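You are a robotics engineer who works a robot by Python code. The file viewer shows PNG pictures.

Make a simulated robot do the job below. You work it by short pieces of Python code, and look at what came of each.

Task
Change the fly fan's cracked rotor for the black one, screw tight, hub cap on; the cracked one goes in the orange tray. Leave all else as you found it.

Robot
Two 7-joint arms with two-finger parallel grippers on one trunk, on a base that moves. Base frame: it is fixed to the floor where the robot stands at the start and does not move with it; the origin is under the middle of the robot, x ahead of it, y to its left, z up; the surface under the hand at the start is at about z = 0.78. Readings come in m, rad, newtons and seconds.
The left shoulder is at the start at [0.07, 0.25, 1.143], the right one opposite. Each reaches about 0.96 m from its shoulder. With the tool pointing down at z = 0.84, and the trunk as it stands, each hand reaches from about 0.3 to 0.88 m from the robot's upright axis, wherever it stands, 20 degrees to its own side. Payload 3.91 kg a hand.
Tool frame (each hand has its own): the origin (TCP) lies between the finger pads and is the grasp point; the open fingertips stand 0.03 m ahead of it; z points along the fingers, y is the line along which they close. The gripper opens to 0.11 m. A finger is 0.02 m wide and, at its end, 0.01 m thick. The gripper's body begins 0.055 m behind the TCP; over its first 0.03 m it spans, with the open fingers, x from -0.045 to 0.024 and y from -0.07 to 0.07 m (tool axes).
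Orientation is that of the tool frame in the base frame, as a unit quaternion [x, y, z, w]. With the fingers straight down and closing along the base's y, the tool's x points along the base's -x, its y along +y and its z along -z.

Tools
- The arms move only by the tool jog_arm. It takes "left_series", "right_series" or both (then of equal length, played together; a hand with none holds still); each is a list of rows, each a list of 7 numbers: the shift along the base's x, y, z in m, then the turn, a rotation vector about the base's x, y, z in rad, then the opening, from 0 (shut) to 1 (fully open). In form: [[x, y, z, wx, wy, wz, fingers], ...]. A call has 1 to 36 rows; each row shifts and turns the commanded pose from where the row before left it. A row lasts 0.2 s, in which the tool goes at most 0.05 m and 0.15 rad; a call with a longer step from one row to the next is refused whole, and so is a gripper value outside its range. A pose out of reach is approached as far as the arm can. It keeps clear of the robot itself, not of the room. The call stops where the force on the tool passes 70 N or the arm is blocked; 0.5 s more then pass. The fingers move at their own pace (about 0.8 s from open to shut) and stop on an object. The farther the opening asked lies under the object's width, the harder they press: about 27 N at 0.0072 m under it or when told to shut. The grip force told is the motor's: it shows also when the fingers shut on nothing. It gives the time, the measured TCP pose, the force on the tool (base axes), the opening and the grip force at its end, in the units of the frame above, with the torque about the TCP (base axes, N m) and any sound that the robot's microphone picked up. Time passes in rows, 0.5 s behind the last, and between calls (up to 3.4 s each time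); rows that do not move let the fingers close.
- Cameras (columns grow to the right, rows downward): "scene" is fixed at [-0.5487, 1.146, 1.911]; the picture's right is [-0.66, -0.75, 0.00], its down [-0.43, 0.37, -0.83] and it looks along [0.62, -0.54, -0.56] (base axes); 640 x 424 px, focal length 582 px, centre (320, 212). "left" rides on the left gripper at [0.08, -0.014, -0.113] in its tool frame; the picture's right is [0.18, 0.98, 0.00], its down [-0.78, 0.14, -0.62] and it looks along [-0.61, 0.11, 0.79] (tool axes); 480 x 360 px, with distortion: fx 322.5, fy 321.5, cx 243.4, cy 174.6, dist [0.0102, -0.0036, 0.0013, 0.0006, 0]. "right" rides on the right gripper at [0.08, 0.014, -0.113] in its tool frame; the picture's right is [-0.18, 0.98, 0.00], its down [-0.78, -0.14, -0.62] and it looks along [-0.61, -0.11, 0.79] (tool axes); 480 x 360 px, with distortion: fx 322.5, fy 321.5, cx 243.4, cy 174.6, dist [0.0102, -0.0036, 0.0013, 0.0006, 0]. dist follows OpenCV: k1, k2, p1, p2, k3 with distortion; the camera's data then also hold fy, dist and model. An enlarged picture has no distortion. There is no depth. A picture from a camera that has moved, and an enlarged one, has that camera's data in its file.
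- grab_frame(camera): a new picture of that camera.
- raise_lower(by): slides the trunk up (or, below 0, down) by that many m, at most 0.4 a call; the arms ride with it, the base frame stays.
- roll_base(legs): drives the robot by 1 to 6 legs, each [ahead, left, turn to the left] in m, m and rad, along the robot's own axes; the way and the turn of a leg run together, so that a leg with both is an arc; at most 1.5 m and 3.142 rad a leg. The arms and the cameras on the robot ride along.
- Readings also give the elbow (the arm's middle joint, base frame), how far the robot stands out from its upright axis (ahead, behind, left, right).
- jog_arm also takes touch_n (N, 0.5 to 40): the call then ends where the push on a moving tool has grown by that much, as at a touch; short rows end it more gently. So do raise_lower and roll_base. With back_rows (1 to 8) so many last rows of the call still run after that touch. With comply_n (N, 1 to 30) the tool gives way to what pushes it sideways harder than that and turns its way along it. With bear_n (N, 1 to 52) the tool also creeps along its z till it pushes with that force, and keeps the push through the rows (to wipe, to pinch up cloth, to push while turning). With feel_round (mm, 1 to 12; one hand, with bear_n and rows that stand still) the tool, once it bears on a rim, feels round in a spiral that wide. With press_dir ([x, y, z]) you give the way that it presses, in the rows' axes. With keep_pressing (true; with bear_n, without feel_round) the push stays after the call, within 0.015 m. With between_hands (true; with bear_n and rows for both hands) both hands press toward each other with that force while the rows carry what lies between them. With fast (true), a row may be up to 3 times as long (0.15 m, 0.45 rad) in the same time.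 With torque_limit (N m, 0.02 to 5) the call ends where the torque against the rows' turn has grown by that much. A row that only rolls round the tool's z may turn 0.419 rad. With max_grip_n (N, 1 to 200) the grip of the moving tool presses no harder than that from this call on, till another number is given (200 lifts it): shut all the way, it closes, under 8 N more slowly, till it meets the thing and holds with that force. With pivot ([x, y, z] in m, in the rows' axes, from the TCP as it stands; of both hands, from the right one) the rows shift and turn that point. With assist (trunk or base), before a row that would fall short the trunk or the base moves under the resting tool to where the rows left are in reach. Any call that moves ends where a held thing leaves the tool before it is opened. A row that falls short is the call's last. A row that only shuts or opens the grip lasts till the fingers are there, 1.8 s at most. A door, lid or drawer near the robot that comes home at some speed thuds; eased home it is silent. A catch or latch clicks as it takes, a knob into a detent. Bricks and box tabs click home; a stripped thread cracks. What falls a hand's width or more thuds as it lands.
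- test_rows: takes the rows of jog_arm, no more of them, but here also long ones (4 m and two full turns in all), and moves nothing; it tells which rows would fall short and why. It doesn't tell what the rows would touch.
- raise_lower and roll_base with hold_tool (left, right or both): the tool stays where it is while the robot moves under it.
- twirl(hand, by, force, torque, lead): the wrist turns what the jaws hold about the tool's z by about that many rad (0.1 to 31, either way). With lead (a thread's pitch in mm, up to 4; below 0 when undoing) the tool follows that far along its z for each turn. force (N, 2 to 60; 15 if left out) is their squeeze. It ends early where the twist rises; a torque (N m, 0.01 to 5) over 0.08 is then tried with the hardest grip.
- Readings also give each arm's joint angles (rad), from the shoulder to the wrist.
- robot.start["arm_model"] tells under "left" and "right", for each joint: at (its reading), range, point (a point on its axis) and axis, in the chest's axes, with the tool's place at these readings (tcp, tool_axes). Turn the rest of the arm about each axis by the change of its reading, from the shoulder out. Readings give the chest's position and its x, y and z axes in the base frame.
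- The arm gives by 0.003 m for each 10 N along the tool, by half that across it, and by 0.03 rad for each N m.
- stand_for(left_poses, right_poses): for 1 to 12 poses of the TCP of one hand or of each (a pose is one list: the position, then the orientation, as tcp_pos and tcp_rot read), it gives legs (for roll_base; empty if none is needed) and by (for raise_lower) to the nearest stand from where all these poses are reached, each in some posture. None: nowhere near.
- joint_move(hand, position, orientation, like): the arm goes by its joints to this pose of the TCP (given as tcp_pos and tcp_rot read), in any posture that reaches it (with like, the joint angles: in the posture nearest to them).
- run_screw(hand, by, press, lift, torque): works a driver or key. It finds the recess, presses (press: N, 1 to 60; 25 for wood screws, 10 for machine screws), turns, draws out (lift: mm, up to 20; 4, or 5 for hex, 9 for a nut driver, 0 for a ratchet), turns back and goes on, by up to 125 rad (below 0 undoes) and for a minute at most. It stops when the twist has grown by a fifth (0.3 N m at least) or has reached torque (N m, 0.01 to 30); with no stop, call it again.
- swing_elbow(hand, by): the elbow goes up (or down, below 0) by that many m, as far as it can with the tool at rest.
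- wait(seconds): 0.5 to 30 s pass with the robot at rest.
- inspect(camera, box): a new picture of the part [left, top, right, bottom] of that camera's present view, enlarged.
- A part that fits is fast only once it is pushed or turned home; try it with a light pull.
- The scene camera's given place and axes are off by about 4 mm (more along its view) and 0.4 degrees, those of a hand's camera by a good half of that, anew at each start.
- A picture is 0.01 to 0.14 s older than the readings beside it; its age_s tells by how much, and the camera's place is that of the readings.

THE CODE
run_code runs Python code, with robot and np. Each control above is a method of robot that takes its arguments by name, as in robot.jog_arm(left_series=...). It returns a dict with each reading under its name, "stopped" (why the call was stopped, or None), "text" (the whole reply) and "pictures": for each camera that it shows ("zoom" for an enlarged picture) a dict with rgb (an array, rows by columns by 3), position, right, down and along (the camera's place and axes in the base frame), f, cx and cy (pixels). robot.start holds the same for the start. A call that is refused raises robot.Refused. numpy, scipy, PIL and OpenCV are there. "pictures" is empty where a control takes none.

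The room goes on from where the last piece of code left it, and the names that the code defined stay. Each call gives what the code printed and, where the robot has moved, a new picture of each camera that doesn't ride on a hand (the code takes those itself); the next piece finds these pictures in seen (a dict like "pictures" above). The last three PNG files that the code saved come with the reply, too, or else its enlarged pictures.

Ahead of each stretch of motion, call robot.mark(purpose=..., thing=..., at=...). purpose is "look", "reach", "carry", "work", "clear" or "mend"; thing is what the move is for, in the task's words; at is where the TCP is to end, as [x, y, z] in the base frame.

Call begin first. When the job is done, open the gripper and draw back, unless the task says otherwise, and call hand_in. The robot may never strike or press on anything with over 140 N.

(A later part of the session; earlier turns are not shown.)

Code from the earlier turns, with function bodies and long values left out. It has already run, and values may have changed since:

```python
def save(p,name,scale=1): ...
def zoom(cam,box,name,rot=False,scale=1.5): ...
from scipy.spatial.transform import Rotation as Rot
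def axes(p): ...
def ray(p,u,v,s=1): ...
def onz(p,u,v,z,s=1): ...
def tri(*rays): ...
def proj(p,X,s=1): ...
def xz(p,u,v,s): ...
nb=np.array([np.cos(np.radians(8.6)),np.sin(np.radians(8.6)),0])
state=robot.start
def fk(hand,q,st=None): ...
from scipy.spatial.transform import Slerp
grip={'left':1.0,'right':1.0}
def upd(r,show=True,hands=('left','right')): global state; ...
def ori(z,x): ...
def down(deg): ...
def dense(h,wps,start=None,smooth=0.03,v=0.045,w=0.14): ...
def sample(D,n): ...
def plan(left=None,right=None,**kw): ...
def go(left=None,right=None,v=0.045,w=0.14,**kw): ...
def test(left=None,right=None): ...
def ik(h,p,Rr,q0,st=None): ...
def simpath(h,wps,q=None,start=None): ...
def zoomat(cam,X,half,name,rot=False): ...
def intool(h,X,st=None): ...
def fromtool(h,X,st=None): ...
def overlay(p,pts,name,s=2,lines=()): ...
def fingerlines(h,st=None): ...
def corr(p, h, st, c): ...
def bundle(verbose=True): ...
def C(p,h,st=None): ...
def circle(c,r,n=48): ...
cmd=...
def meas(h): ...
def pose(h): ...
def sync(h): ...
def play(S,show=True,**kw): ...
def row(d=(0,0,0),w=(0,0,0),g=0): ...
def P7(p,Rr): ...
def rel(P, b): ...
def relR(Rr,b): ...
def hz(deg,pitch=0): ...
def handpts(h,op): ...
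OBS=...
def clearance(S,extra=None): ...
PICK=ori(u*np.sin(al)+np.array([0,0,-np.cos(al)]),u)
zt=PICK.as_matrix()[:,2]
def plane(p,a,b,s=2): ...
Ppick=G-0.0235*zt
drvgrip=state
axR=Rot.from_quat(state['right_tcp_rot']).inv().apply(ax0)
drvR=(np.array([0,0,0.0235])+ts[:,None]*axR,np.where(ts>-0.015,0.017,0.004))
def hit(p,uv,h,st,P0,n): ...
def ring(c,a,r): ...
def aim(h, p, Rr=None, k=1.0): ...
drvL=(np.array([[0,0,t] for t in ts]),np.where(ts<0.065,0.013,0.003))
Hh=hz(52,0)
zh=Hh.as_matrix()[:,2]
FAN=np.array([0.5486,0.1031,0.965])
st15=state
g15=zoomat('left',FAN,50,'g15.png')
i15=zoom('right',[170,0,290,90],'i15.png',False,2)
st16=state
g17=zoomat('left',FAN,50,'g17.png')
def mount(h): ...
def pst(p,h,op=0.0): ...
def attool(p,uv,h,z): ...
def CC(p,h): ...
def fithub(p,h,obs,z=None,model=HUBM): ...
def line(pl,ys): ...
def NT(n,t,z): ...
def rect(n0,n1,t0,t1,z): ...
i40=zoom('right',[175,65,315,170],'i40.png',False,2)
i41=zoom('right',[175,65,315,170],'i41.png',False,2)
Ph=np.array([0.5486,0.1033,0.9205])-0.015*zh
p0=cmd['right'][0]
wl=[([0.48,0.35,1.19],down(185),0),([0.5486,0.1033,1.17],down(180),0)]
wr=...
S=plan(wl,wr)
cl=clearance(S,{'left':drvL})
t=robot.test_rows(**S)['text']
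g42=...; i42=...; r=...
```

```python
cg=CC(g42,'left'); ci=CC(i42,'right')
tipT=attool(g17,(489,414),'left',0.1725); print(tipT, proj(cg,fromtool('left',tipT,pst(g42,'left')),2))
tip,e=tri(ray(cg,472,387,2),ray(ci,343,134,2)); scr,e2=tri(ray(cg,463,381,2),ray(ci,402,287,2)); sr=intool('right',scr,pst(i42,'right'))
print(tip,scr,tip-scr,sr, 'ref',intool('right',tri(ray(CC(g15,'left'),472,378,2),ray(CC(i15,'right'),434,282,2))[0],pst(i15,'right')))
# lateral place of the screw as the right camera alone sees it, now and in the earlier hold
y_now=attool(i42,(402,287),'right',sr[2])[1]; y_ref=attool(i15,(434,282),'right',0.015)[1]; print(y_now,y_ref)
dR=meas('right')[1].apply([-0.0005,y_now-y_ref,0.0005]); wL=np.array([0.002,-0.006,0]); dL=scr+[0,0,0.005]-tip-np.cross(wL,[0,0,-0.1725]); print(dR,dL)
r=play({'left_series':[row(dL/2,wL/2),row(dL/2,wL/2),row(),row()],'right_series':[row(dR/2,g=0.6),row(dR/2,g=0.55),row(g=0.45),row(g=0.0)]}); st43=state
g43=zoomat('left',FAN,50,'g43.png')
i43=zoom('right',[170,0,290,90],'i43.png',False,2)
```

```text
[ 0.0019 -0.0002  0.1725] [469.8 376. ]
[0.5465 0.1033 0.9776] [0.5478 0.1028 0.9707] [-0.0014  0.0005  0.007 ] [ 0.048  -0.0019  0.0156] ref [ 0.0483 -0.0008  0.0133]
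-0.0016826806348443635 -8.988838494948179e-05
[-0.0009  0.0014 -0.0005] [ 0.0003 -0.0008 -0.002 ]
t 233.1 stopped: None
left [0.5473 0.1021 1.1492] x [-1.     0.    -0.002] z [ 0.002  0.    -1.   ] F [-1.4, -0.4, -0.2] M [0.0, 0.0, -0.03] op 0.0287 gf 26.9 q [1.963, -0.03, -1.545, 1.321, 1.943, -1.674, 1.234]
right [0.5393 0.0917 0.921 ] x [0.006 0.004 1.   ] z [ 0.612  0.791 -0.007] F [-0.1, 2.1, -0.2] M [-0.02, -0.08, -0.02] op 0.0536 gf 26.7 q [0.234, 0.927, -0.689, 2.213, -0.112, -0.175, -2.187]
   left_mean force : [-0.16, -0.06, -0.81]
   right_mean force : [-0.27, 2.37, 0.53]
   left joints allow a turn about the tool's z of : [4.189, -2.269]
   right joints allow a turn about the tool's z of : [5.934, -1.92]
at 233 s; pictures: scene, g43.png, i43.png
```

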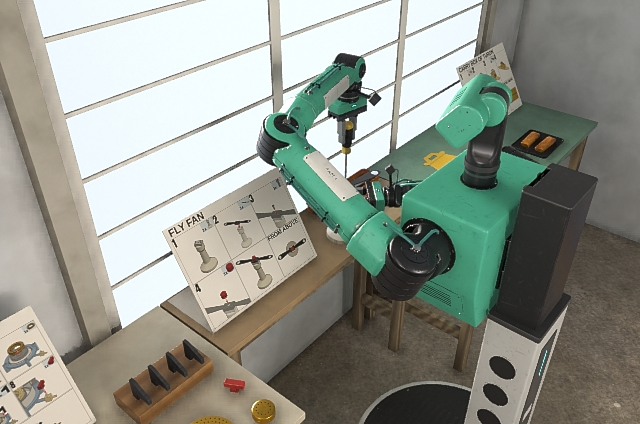

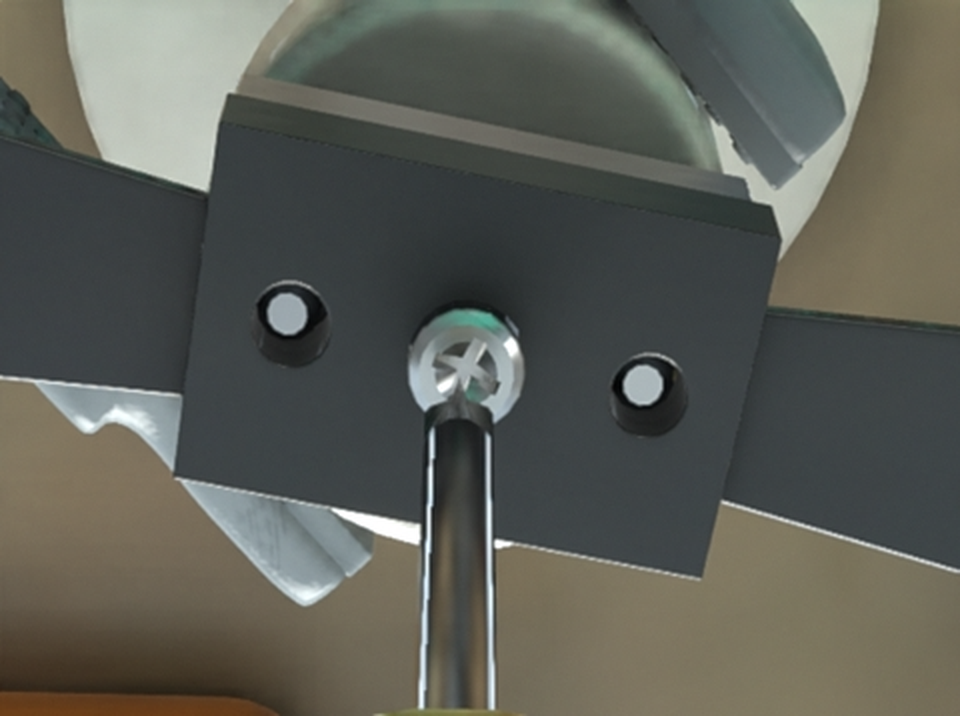

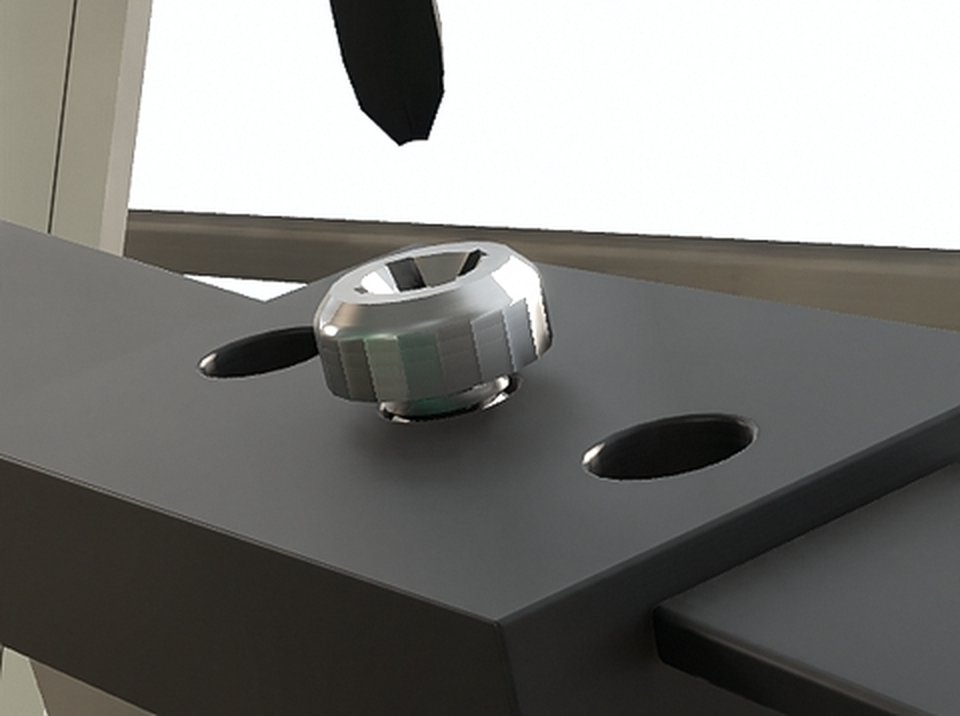

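```python
robot.mark(purpose='work',thing='screw',at=[0.548,0.103,1.14])
r=robot.run_screw(hand='left',by=20,press=12,lift=4); upd(r); sync('left'); st44=state
print(r['text'])
g44=zoomat('left',FAN,60,'g44.png')
i44=zoom('right',[170,0,290,90],'i44.png',False,2)
```

```text
t 277.4 stopped: the twist has grown
left [0.5477 0.104  1.1383] x [-0.819  0.574  0.001] z [-0.003 -0.001 -1.   ] F [-0.9, 1.0, -0.3] M [0.07, 0.05, 0.01] op 0.0305 gf 27.3 q [1.97, -0.026, -1.583, 1.333, 1.963, -1.641, 0.613]
right [0.5389 0.0913 0.921 ] x [0.004 0.002 1.   ] z [ 0.621  0.784 -0.004] F [-0.2, 0.0, 0.5] M [-0.24, 0.15, -0.07] op 0.0536 gf 26.9 q [0.227, 0.922, -0.682, 2.217, -0.119, -0.185, -2.189]
   turned : 9.634
clock: 277.4
left_tcp_pos: [0.5477, 0.104, 1.1383]
left_tcp_rot: [0.301, 0.954, -0.001, -0.001]
left_contact_force: [-0.9, 1.0, -0.3]
left_moment: [0.07, 0.05, 0.01]
left_opening: 0.0305
left_gripper_force: 27.3
left_joint angles: [1.97, -0.026, -1.583, 1.333, 1.963, -1.641, 0.613]
left_elbow: [0.4009, 0.4412, 1.2967]
right_tcp_pos: [0.5389, 0.0913, 0.921]
right_tcp_rot: [0.638, 0.308, 0.635, -0.308]
right_contact_force: [-0.2, 0.0, 0.5]
right_moment: [-0.24, 0.15, -0.07]
right_opening: 0.0536
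right_gripper_force: 26.9
right_joint angles: [0.227, 0.922, -0.682, 2.217, -0.119, -0.185, -2.189]
right_elbow: [0.2213, -0.3728, 0.8986]
trunk travel left (down, up): [-0.577, 0.363]
robot x, y, heading: [-0.002, 0.1652, 0.152]
stands out: [0.589, 0.29, 0.309, 0.647]
chest position: [0.0039, 0.1626, 1.1407]
chest axes: [[0.9894, 0.1453, -0.0033], [-0.1453, 0.9894, 0.0018], [0.0035, -0.0013, 1.0]]
turned: 9.634
stopped: the twist has grown
at 277 s; pictures: scene, g44.png, i44.png
```

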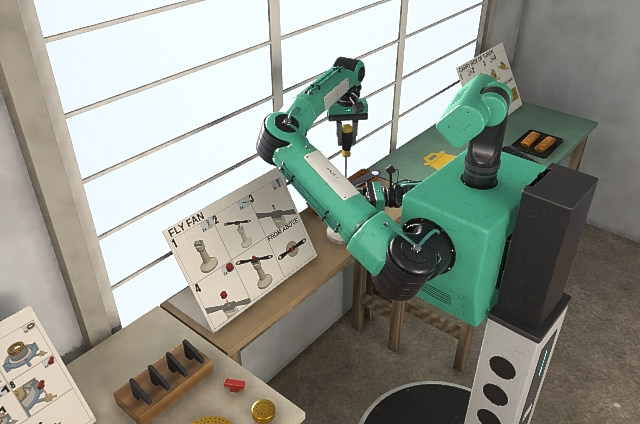

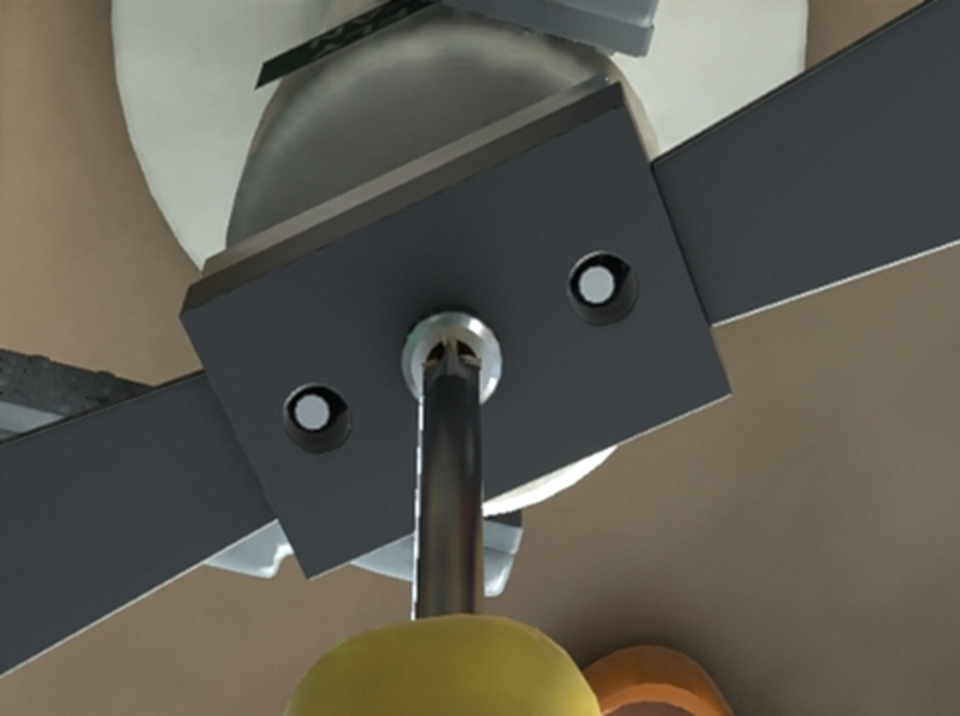

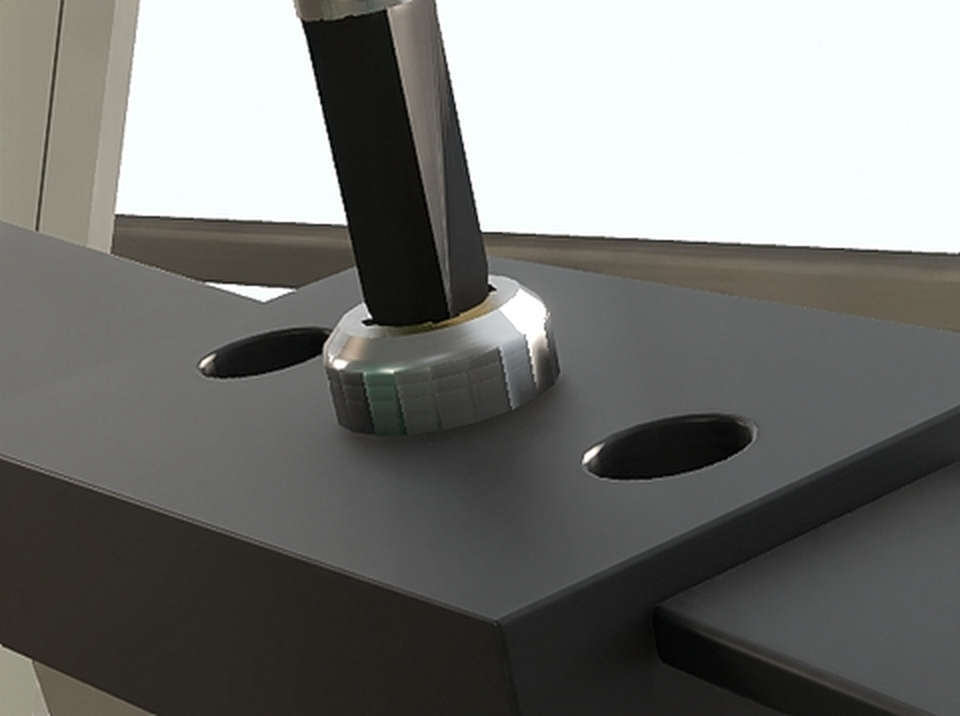

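```python
zl=meas('left')[1].as_matrix()[:,2]
k44=zoom('right',[200,25,260,70],'k44.png',False,2)
r=play({'left_series':[row()]*5+[row(w=zl*0.015)]*20},bear_n=14,torque_limit=0.36); upd(r,True,['right']); st45=state
g45=zoomat('left',FAN,60,'g45.png')
k45=zoom('right',[200,25,260,70],'k45.png',False,2)
```

```text
t 281.3 stopped: stopped in row 17 (left hand): the torque grew by the amount asked; the commanded pose is now the measured one
left [0.5479 0.1038 1.1383] x [-0.727  0.686  0.004] z [-0.003  0.003 -1.   ] F [-0.5, -0.3, 0.1] M [0.03, 0.04, 0.14] op 0.0305 gf 26.6 q [1.953, -0.028, -1.559, 1.33, 1.943, -1.66, 0.475]
   left joints allow a turn about the tool's z of : [3.491, -2.967]
   stopped in row 17 (left hand) : the torque grew by the amount asked; the commanded pose is now the measured one
t 281.3 stopped: stopped in row 17 (left hand): the torque grew by the amount asked; the commanded pose is now the measured one
right [0.5389 0.0913 0.9211] x [0.005 0.002 1.   ] z [ 0.618  0.786 -0.005] F [-0.5, -0.4, 0.0] M [-0.25, 0.16, 0.06] op 0.0536 gf 26.8 q [0.229, 0.923, -0.684, 2.215, -0.117, -0.183, -2.187]
   left joints allow a turn about the tool's z of : [3.491, -2.967]
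   stopped in row 17 (left hand) : the torque grew by the amount asked; the commanded pose is now the measured one
at 281 s; pictures: scene, k44.png, g45.png, k45.png
```

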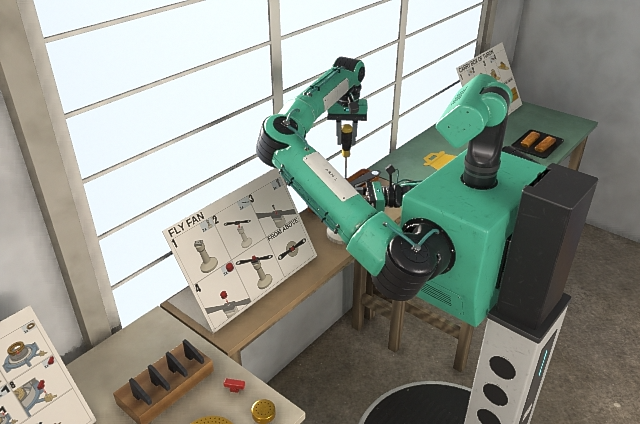

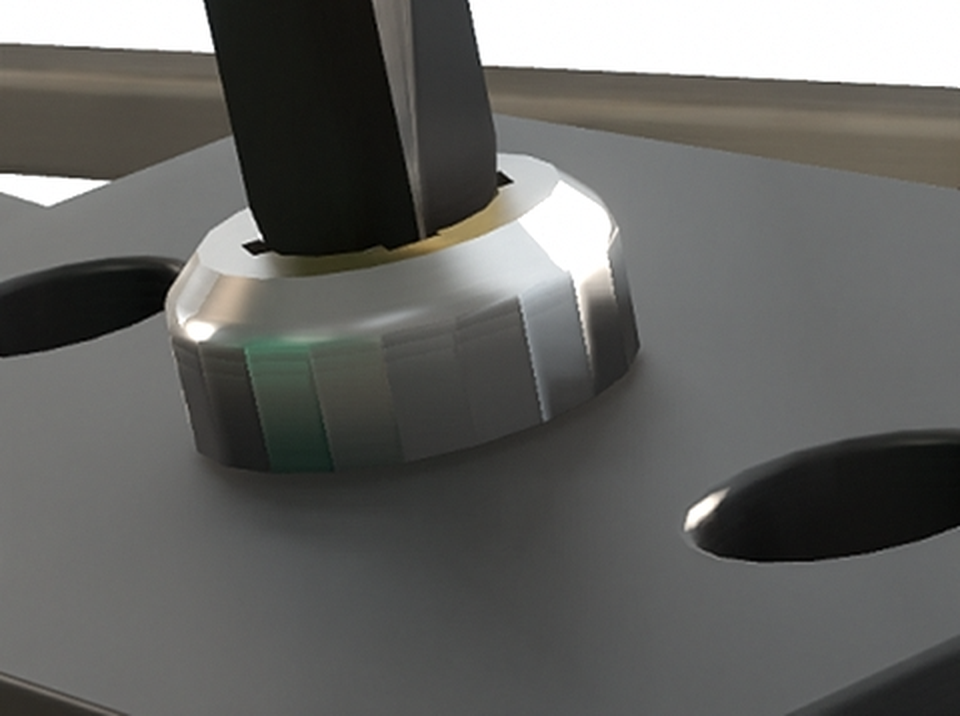

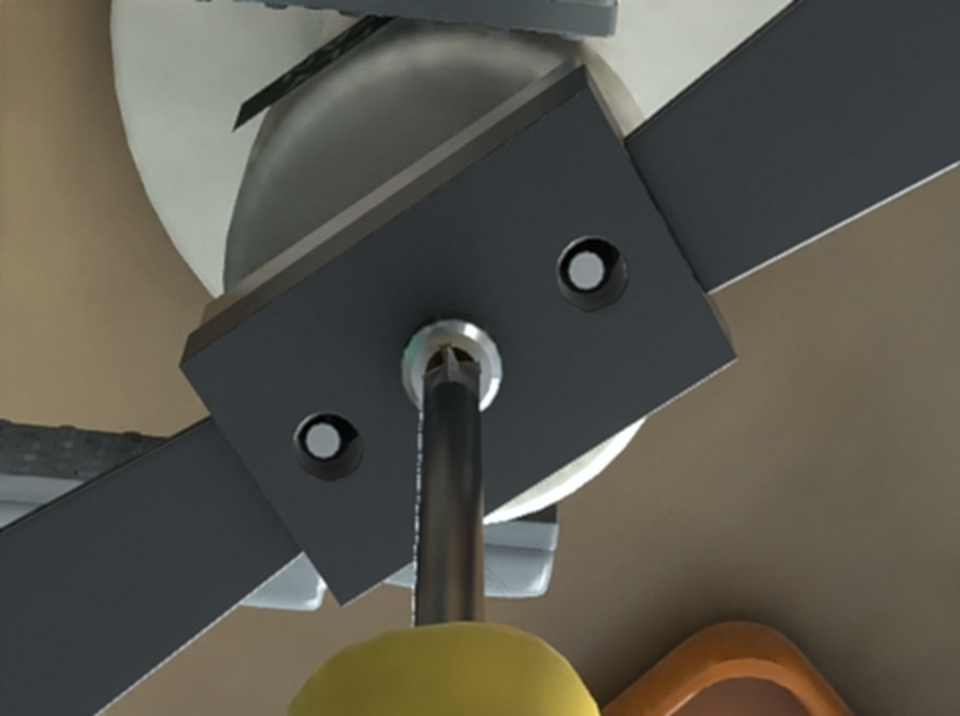

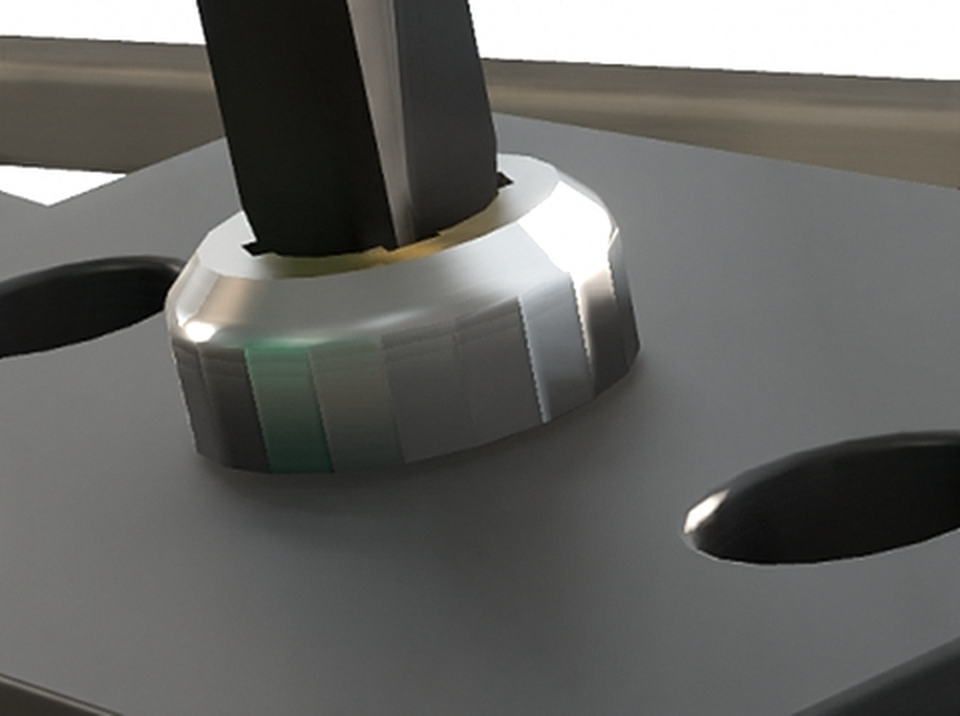

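```python
robot.mark(purpose='carry',thing='screwdriver',at=[0.497,-0.058,1.115])
r=play({'left_series':[row([0,0,0.003],-zl*0.03),row([0,0,0.008]),row([0,0,0.014]),row([0,0,0.015])]}); st46=state
g46=zoom('left',[100,0,390,218],'g46.png',False,2)
k46=zoomat('left',FAN,50,'k46.png')
j46=zoomat('scene',fromtool('left',[0,0,0.03]),54,'j46.png')
```

```text
t 282.5 stopped: None
left [0.5462 0.1019 1.1768] x [-0.745  0.667  0.001] z [-0.003 -0.001 -1.   ] F [0.0, -0.1, -0.9] M [0.01, -0.01, 0.02] op 0.0305 gf 26.9 q [1.995, -0.037, -1.518, 1.283, 1.969, -1.717, 0.482]
   left joints allow a turn about the tool's z of : [3.491, -2.967]
at 282 s; pictures: scene, g46.png, k46.png, j46.png
```

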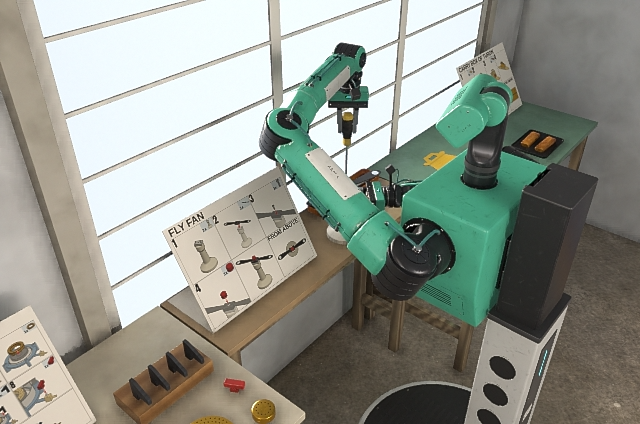

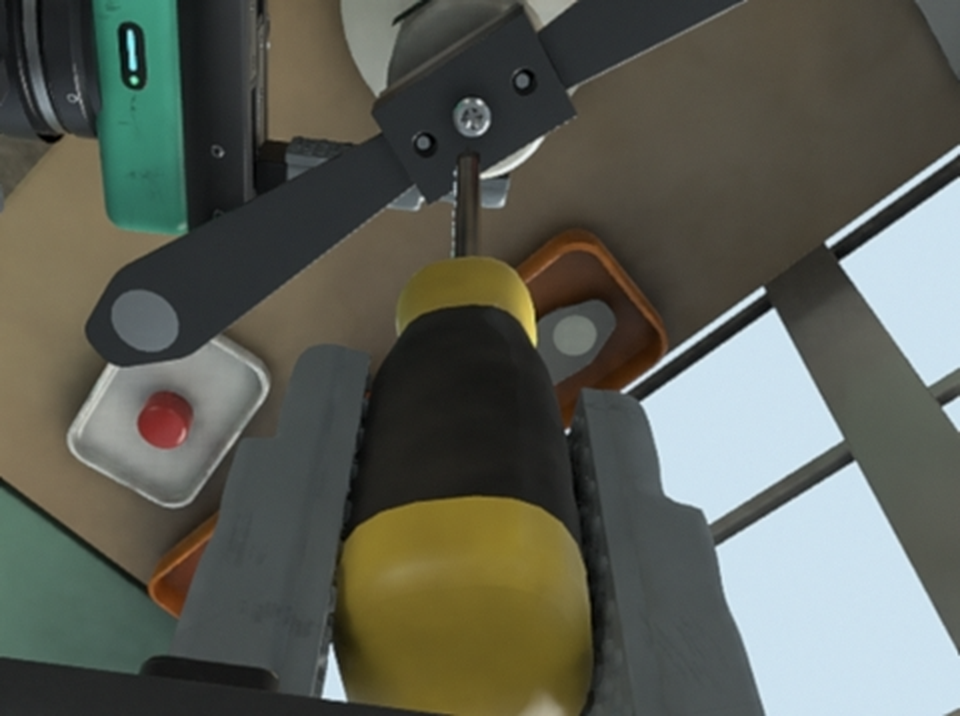

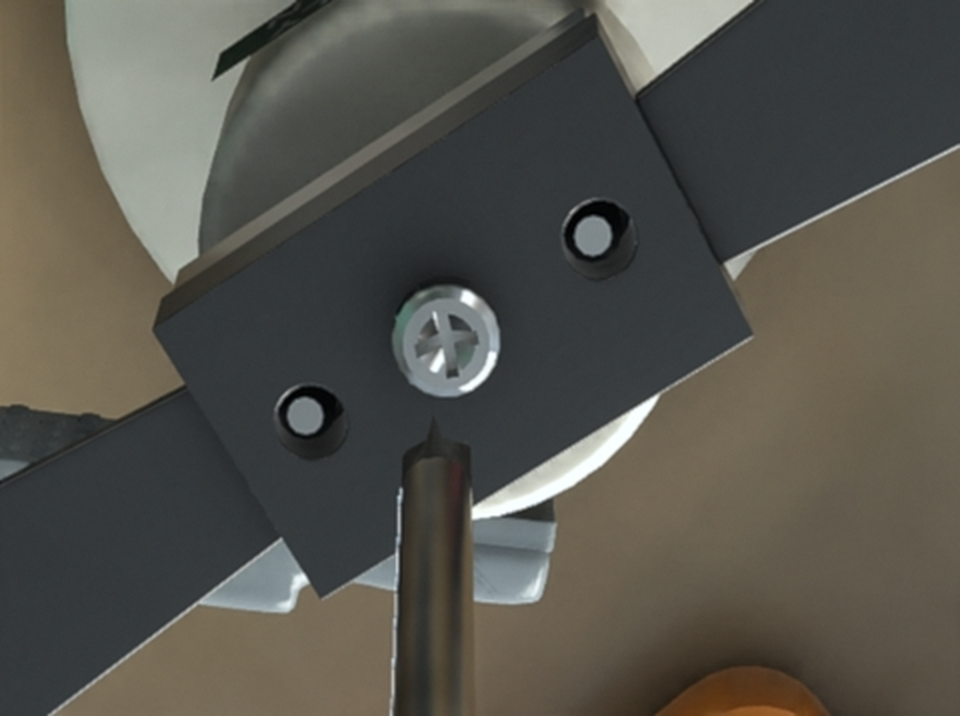

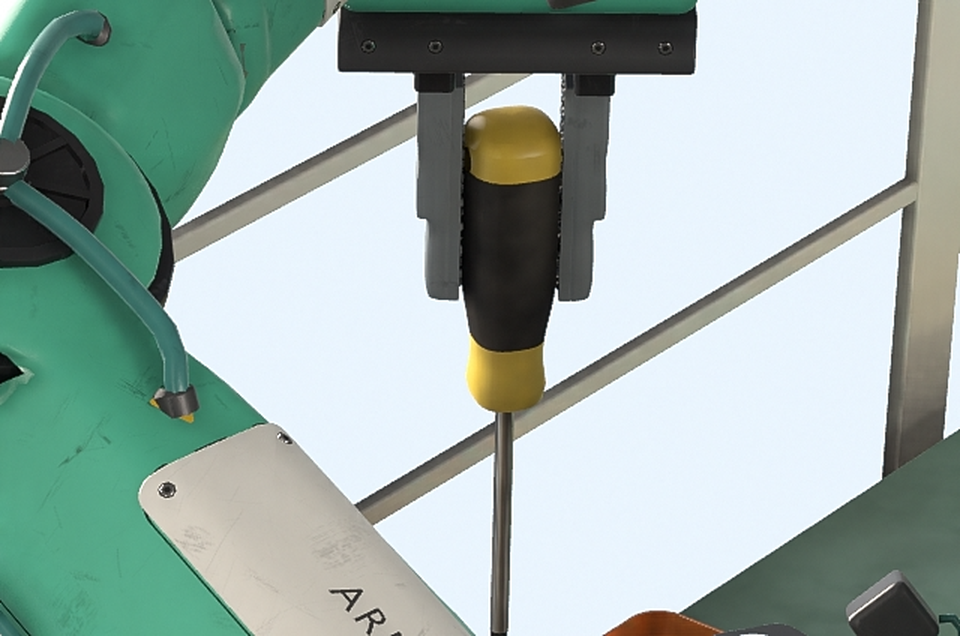

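```python
tipT=attool(k46,(434,416),'left',0.1725); print(tipT)
HR2=hz(95,1); GH2=np.array([0.505,-0.09,1.07]); GR=np.array([0.0003,0,0.023]); aR=np.array([axR[0],0,axR[2]]); aR/=np.linalg.norm(aR)
ax2=HR2.apply(aR); yr=HR2.as_matrix()[:,1]; zr=HR2.as_matrix()[:,2]
HL2=Rot.from_rotvec(-ax2*np.radians(15))*ori(-ax2,-yr); PL2=GH2+ax2*0.0555; PR2=GH2-HR2.apply(GR)
p0=meas('right')[0]; sync('right')
wr=[(p0-0.05*zh+[-0.006,0,0],None,0.64),([0.46,0.02,0.925],hz(58,0),0.6),([0.435,-0.09,0.985],hz(78,1),0.5),(PR2-0.065*zr+[-0.01,0,-0.005],HR2,0.45)]
wl=[([0.525,0.03,1.18],Slerp([0,1],Rot.concatenate([cmd['left'][1],HL2]))(0.5),0),(PL2,HL2,0)]
S=plan(wl,wr,v=0.035,w=0.11)
for rw in S['right_series'][:3]: rw[6]=0.64
cl=clearance(S,{'left':drvL}); print(cl); t=robot.test_rows(**S)['text']; print(t)
simpath('left',wl); simpath('right',wr+[(PR2,None,None),([0.53,-0.18,1.03],None,None),([0.545,-0.175,0.90],Slerp([0,1],Rot.concatenate([PICK,HR2]))(0.35),0),(Ppick,PICK,0),(Ppick-0.06*zt,None,None),([0.631,-0.144,0.87],down(180),None),([0.631,-0.144,0.817],None,None),([0.631,-0.144,1.0],None,None),([0.549,0.103,1.0],None,None)])
```

```text
[ 0.0016 -0.0008  0.1725]
{('left', 'blade'): (0.04, 0), ('left', 'fan'): (0.044, 1), ('left', 'sign'): (0.176, 0), ('left', 'win'): (0.145, 0), ('right', 'blade'): (0.014, 0), ('right', 'fan'): (0.004, 0), ('right', 'sign'): (0.135, 0), ('right', 'win'): (0.192, 0), 'hands': (0.014, 8)}
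every row is in reach
0 [0.525 0.03  1.18 ] q [ 1.94 -0.06 -1.45  1.31  2.01 -1.46  0.82] err 0.0 elbow [0.41 0.43 1.29]
1 [ 0.5022 -0.0583  1.1154] q [ 1.82 -0.1  -1.5   1.45  1.85 -1.03  1.24] err 0.0 elbow [0.42 0.41 1.24]
0 [0.5022 0.0518 0.9211] q [ 0.01  1.   -0.51  2.29 -0.14 -0.11 -2.17] err 0.0 elbow [ 0.17 -0.4   0.92]
1 [0.46  0.02  0.925] q [-0.25  1.1  -0.3   2.34 -0.13  0.08 -2.16] err 0.001 elbow [ 0.13 -0.43  0.96]
2 [ 0.435 -0.09   0.985] q [-0.88  1.26  0.55  2.21 -0.24  0.77 -1.78] err 0.002 elbow [ 0.09 -0.47  1.05]
3 [ 0.5027 -0.1777  1.0662] q [-0.79  1.51  0.64  1.8  -0.06  1.31 -1.71] err 0.0 elbow [ 0.17 -0.47  1.12]
4 [ 0.507  -0.1129  1.0701] q [-0.83  1.63  0.62  1.9   0.05  1.14 -1.8 ] err 0.0 elbow [ 0.2  -0.47  1.15]
5 [ 0.53 -0.18  1.03] q [-0.9   1.66  0.57  1.69  0.08  1.34 -1.91] err 0.0 elbow [ 0.21 -0.46  1.15]
6 [ 0.545 -0.175  0.9  ] q [-0.93  1.85  0.42  1.69 -0.31  1.06 -1.92] err 0.0 elbow [ 0.26 -0.44  1.19]
7 [ 0.5342 -0.0923  0.811 ] q [-1.07  2.17  0.34  1.84 -0.37  0.6  -1.83] err 0.0 elbow [ 0.36 -0.37  1.23]
8 [ 0.5399 -0.1288  0.8583] q [-0.88  2.11  0.23  1.83 -0.4   0.73 -1.81] err 0.0 elbow [ 0.33 -0.39  1.26]
9 [ 0.631 -0.144  0.87 ] q [-0.94  2.42  0.35  1.71 -1.08  0.83 -2.5 ] err 0.0 elbow [ 0.4 -0.3  1.3]
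10 [ 0.631 -0.144  0.817] q [-1.07  2.43  0.37  1.67 -1.13  0.75 -2.47] err 0.0 elbow [ 0.42 -0.29  1.27]
11 [ 0.631 -0.144  1.   ] q [-0.72  2.34  0.45  1.72 -1.03  1.12 -2.52] err 0.0 elbow [ 0.35 -0.33  1.34]
12 [0.549 0.103 1.   ] q [-1.06  2.57  1.06  1.9  -1.22  1.25 -1.84] err 0.002 elbow [ 0.44 -0.23  1.3 ]
at 282 s; pictures: scene
```

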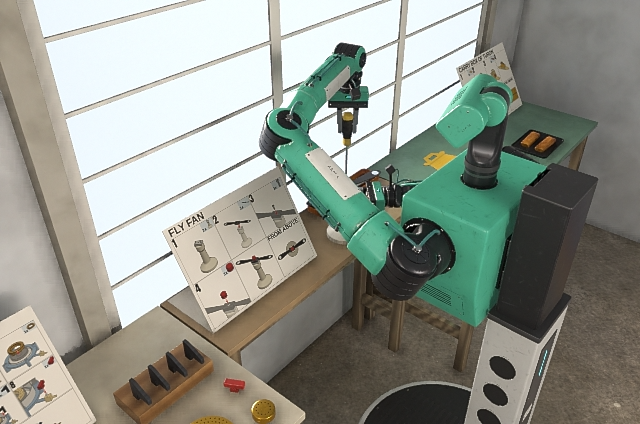

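```python
robot.mark(purpose='clear',thing='fly fan',at=[0.464,0.02,0.92])
r=play({'right_series':[row(g=0.64)]},show=False)
wr=[(p0-0.05*zh+[-0.004,0,-0.001],None,0.64),([0.462,0.02,0.92],Hh,0.6)]
r=go(right=wr,v=0.035)
if not r['stopped']:
    robot.mark(purpose='carry',thing='screwdriver',at=[0.54,-0.128,1.075])
    r=upd(robot.roll_base(legs=[[-0.011,-0.162,-0.151]])); print(r['robot x, y, heading'],r['right_elbow']); sync('left'); sync('right'); st47=state
    HR2=hz(90,1); GH2=np.array([0.54,-0.16,1.035])
    ax2=HR2.apply(aR); yr=HR2.as_matrix()[:,1]; zr=HR2.as_matrix()[:,2]
    HL2=Rot.from_rotvec(-ax2*np.radians(15))*ori(-ax2,-yr); PL2=GH2+ax2*0.0555; PR2=GH2-HR2.apply(GR)
    wr=[([0.50,-0.255,0.99],hz(75,1),0.5),(PR2-0.06*zr,HR2,0.45)]
    wl=[(PL2,HL2,0)]
    S=plan(wl,wr,v=0.035,w=0.11)
    cl=clearance(S,{'left':drvL}); print(cl); t=robot.test_rows(**S)['text']; print(t)
    simpath('left',wl); simpath('right',wr+[(PR2,None,None),([0.545,-0.175,0.90],Slerp([0,1],Rot.concatenate([PICK,HR2]))(0.35),0),(Ppick,PICK,0),(Ppick-0.06*zt,None,None),([0.631,-0.144,0.87],down(180),None),([0.631,-0.144,0.817],None,None),([0.631,-0.144,1.0],None,None),([0.549,0.103,1.0],None,None)])
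```

```text
t 285.0 stopped: None
right [0.4593 0.0214 0.9215] x [ 0.006 -0.003  1.   ] z [ 0.616  0.788 -0.001] F [-0.1, -0.3, -0.3] M [0.01, -0.02, 0.0] op 0.0676 gf 0.0 q [-0.319, 1.018, -0.248, 2.379, -0.22, -0.026, -2.136]
   right joints allow a turn about the tool's z of : [6.283, -2.094]
t 287.0 stopped: None
left [ 0.5329 -0.1411  1.1764] x [-0.639  0.77  -0.001] z [-0.001 -0.002 -1.   ] F [1.0, 0.9, -0.8] M [0.01, 0.0, 0.02] op 0.0305 gf 27.4 q [1.995, -0.035, -1.518, 1.283, 1.969, -1.717, 0.482]
right [ 0.4358 -0.2092  0.9212] x [-0.001  0.003  1.   ] z [ 0.726  0.688 -0.001] F [0.0, 0.0, -0.4] M [0.02, 0.0, -0.02] op 0.0676 gf 0.1 q [-0.314, 1.018, -0.251, 2.379, -0.223, -0.028, -2.14]
[0.0006, -0.005, -0.004] [0.0211, -0.5904, 0.9326]
{('left', 'blade'): (0.103, 0), ('left', 'fan'): (0.165, 8), ('left', 'sign'): (0.294, 8), ('left', 'win'): (0.184, 4), ('right', 'blade'): (0.154, 0), ('right', 'fan'): (0.264, 0), ('right', 'sign'): (0.43, 0), ('right', 'win'): (0.216, 8), 'hands': (0.036, 4)}
every row is in reach
0 [ 0.54   -0.1281  1.0804] q [ 1.71  0.29 -1.51  1.68  1.83 -1.06  1.11] err 0.0 elbow [0.46 0.34 1.2 ]
0 [ 0.5   -0.255  0.99 ] q [ 0.36  1.25 -0.59  2.01 -0.33  0.71 -1.63] err 0.001 elbow [ 0.13 -0.63  1.02]
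1 [ 0.54   -0.243   1.0361] q [ 0.69  1.07 -0.7   1.8  -0.45  1.06 -1.41] err 0.001 elbow [ 0.21 -0.6   1.  ]
2 [ 0.54   -0.183   1.0351] q [ 0.75  0.99 -0.77  1.85 -0.54  0.93 -1.34] err 0.0 elbow [ 0.24 -0.58  0.98]
3 [ 0.545 -0.175  0.9  ] q [ 0.93  0.95 -1.08  1.79 -1.08  1.06 -1.15] err 0.0 elbow [ 0.28 -0.57  1.  ]
4 [ 0.5342 -0.0923  0.811 ] q [ 1.01  0.73 -1.31  1.78 -1.51  1.06 -0.87] err 0.0 elbow [ 0.34 -0.51  0.98]
5 [ 0.5399 -0.1288  0.8583] q [ 1.06  0.82 -1.26  1.82 -1.42  1.14 -0.89] err 0.0 elbow [ 0.33 -0.53  1.01]
6 [ 0.631 -0.144  0.87 ] q [ 1.37  0.55 -1.49  1.56 -1.75  1.55 -2.14] err 0.0 elbow [ 0.42 -0.45  1.07]
7 [ 0.631 -0.144  0.817] q [ 1.3   0.53 -1.52  1.52 -1.8   1.47 -2.15] err 0.0 elbow [ 0.41 -0.44  1.05]
8 [ 0.631 -0.144  1.   ] q [ 1.54  0.54 -1.4   1.57 -1.6   1.73 -2.12] err 0.0 elbow [ 0.42 -0.45  1.13]
9 [0.549 0.103 1.   ] q [ 1.55  0.05 -1.43  1.47 -1.6   1.71 -1.73] err 0.0 elbow [ 0.47 -0.26  1.14]
at 287 s; pictures: scene
```

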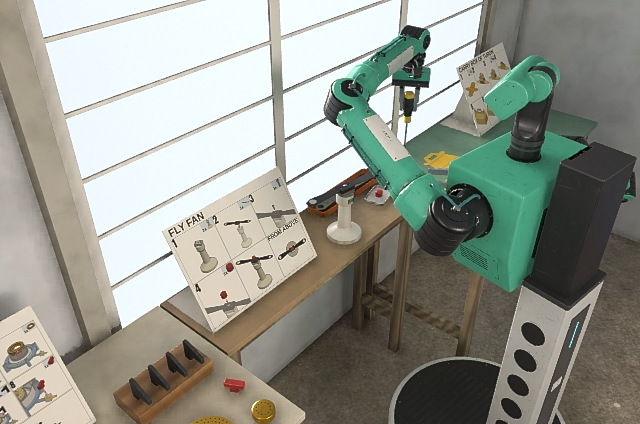

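```python
robot.mark(purpose='reach',thing='screwdriver',at=list(map(float,PR2)))
r=play(S)
GL=np.array([0.0005,-0.0002,0.0555]); aL=-(np.array([0.0012,-0.0007,0.1725])); aL/=np.linalg.norm(aL)
if not r['stopped']:
    Gw=fromtool('left',GL); print(intool('right',Gw),meas('right')[1].inv().apply(meas('left')[1].apply(aL)))
    pr,Rr_=aim('right',Gw-HR2.apply(GR),HR2,0.8)
    r=go(right=[(pr,Rr_,0.38)],v=0.02); st48=state
    Gw=fromtool('left',GL); print(intool('right',Gw),meas('right')[1].inv().apply(meas('left')[1].apply(aL)),aR)
    e48=zoom('right',[100,0,390,218],'e48.png',False,2)
    g48=zoom('left',[100,0,390,218],'g48.png',False,2)
```

```text
t 289.3 stopped: None
left [ 0.5388 -0.1285  1.0834] x [-0.966  0.211 -0.15 ] z [ 0.001 -0.575 -0.818] F [0.0, -0.4, -1.1] M [0.04, 0.0, 0.02] op 0.0305 gf 27.4 q [1.724, 0.286, -1.503, 1.684, 1.829, -1.059, 1.127]
right [ 0.5412 -0.2436  1.0366] x [0.002 0.016 1.   ] z [ 0.002  1.    -0.016] F [-0.1, 0.2, 0.7] M [-0.03, 0.0, -0.03] op 0.0494 gf 0.1 q [0.709, 1.089, -0.719, 1.801, -0.436, 1.051, -1.415]
   left joints allow a turn about the tool's z of : [4.014, -2.443]
   right joints allow a turn about the tool's z of : [4.887, -2.094]
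[ 0.0028 -0.003   0.0831] [0.8258 0.0035 0.564 ]
t 290.6 stopped: None
right [ 0.5376 -0.1831  1.0377] x [-0.002  0.02   1.   ] z [-0.002  1.    -0.02 ] F [-0.8, -0.6, -0.5] M [0.02, 0.02, 0.0] op 0.0426 gf 0.0 q [0.766, 1.018, -0.792, 1.878, -0.513, 0.915, -1.354]
   right joints allow a turn about the tool's z of : [5.236, -2.094]
[0.0007 0.001  0.0226] [0.8305 0.0091 0.5569] [0.8287 0.     0.5597]
at 291 s; pictures: scene, e48.png, g48.png
```

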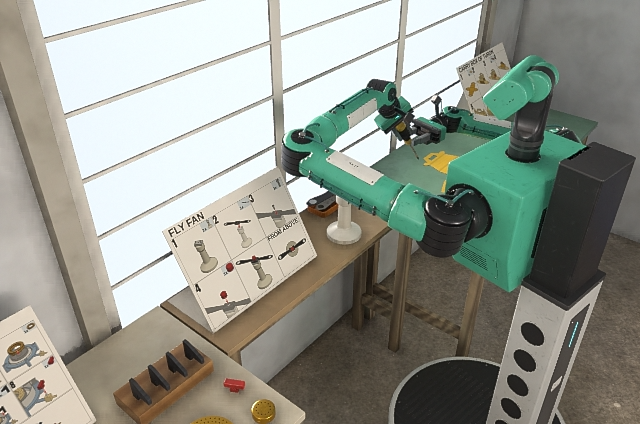

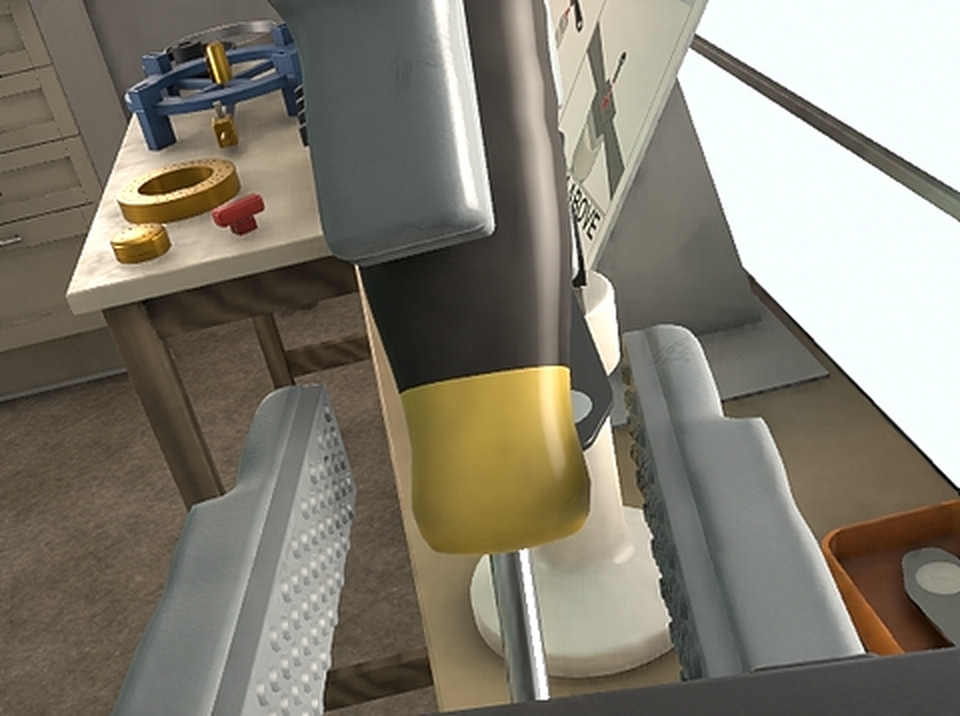

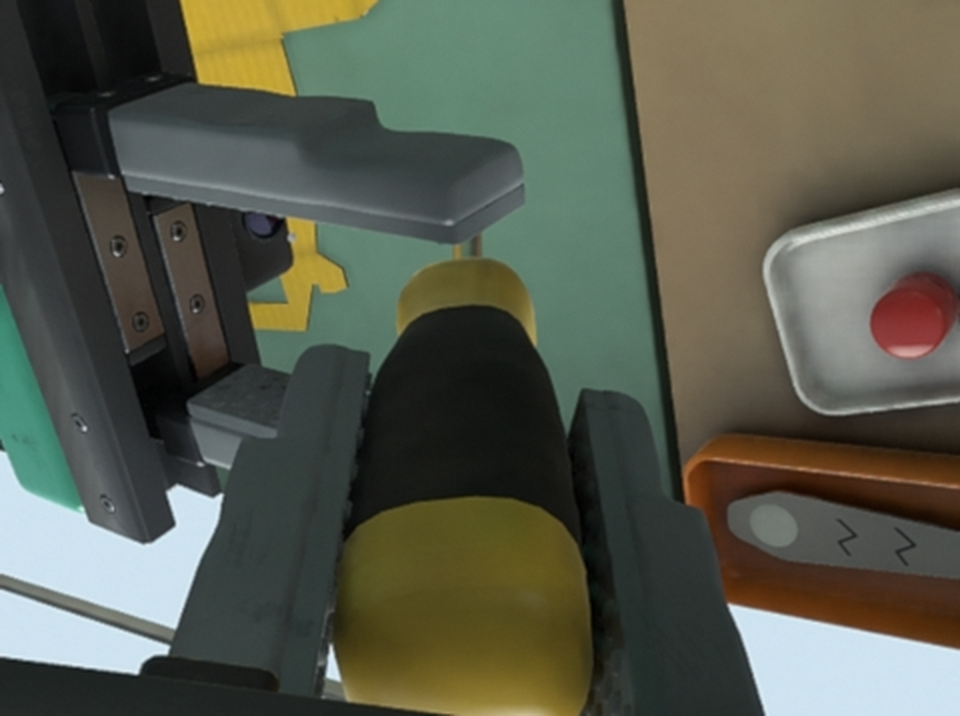

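```python
d=meas('right')[1].apply([-0.0004,0.0013,0.0])
r=play({'right_series':[row(d,g=0.32),row(g=0)]}); st49=state
e49=zoom('right',[100,0,390,218],'e49.png',False,2)
if abs(r['right_opening']-0.0264)<0.002:
    robot.mark(purpose='clear',thing='screwdriver',at=[0.53,0.40,1.18])
    pl0,Rl0=cmd['left']; zl=Rl0.as_matrix()[:,2]
    r=play({'left_series':[row(g=0.5)]},show=False)
    Pput=np.array(drvgrip['right_tcp_pos'])+nb*0.004
    wl=[(pl0-0.09*zl,None,0.5),([0.54,0.1,1.2],Slerp([0,1],Rot.concatenate([down(180),Rl0]))(0.6),0.8),([0.53,0.40,1.18],down(180),1.0)]
    pr0=cmd['right'][0]
    wr=[([0.544,-0.178,0.905],Slerp([0,1],Rot.concatenate([PICK,HR2]))(0.35),0),(Pput+[0.002,-0.015,0.035],PICK,0),(Pput+[0,0,0.012],PICK,0,0.02)]
    S=plan(wl,wr,v=0.036,w=0.11)
    n0=3
    S={'left_series':S['left_series']+[row(g=1.0)]*n0,'right_series':[row()]*n0+S['right_series']}
    cl=clearance(S,{'right':drvR}); print(cl); t=robot.test_rows(**S)['text']; print(t)
    if t.startswith('every') and cl[('right','blade')][0]>0.015:
        robot.mark(purpose='carry',thing='screwdriver',at=list(map(float,Pput)))
        r=play(S); st50=state
        e50=zoom('right',[100,0,390,218],'e50.png',False,2)
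        j50=zoomat('scene',[0.54,-0.06,0.85],70,'j50.png')
```

```text
t 291.5 stopped: None
right [ 0.5387 -0.1838  1.0387] x [-0.002  0.02   1.   ] z [ 0.002  1.    -0.02 ] F [-0.2, 0.9, -0.2] M [0.0, -0.03, -0.02] op 0.0257 gf 26.9 q [0.768, 1.016, -0.792, 1.873, -0.511, 0.918, -1.354]
   right joints allow a turn about the tool's z of : [5.236, -2.094]
{('left', 'blade'): (0.103, 0), ('left', 'fan'): (0.17, 0), ('left', 'sign'): (0.134, 19), ('left', 'win'): (0.163, 9), ('right', 'blade'): (0.025, 19), ('right', 'fan'): (0.067, 19), ('right', 'sign'): (0.224, 19), ('right', 'win'): (0.186, 19), 'hands': (0.004, 0)}
every row is in reach
t 297.3 stopped: None
left [0.5288 0.4007 1.1813] x [-1.    -0.004  0.002] z [-0.002 -0.    -1.   ] F [-0.4, -0.5, 0.0] M [0.0, -0.04, -0.03] op 0.1099 gf 0.1 q [2.016, 1.112, -1.534, 1.731, 1.848, -1.962, 0.681]
right [ 0.5396 -0.0917  0.8208] x [-0.122  0.778  0.617] z [-0.093  0.61  -0.787] F [-0.4, 0.9, -0.1] M [0.01, 0.0, -0.02] op 0.0256 gf 27.2 q [1.058, 0.749, -1.337, 1.792, -1.475, 1.047, -0.864]
   left joints allow a turn about the tool's z of : [3.665, -2.269]
   right joints allow a turn about the tool's z of : [3.84, -2.094]
at 297 s; pictures: scene, e49.png, e50.png, j50.png
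```

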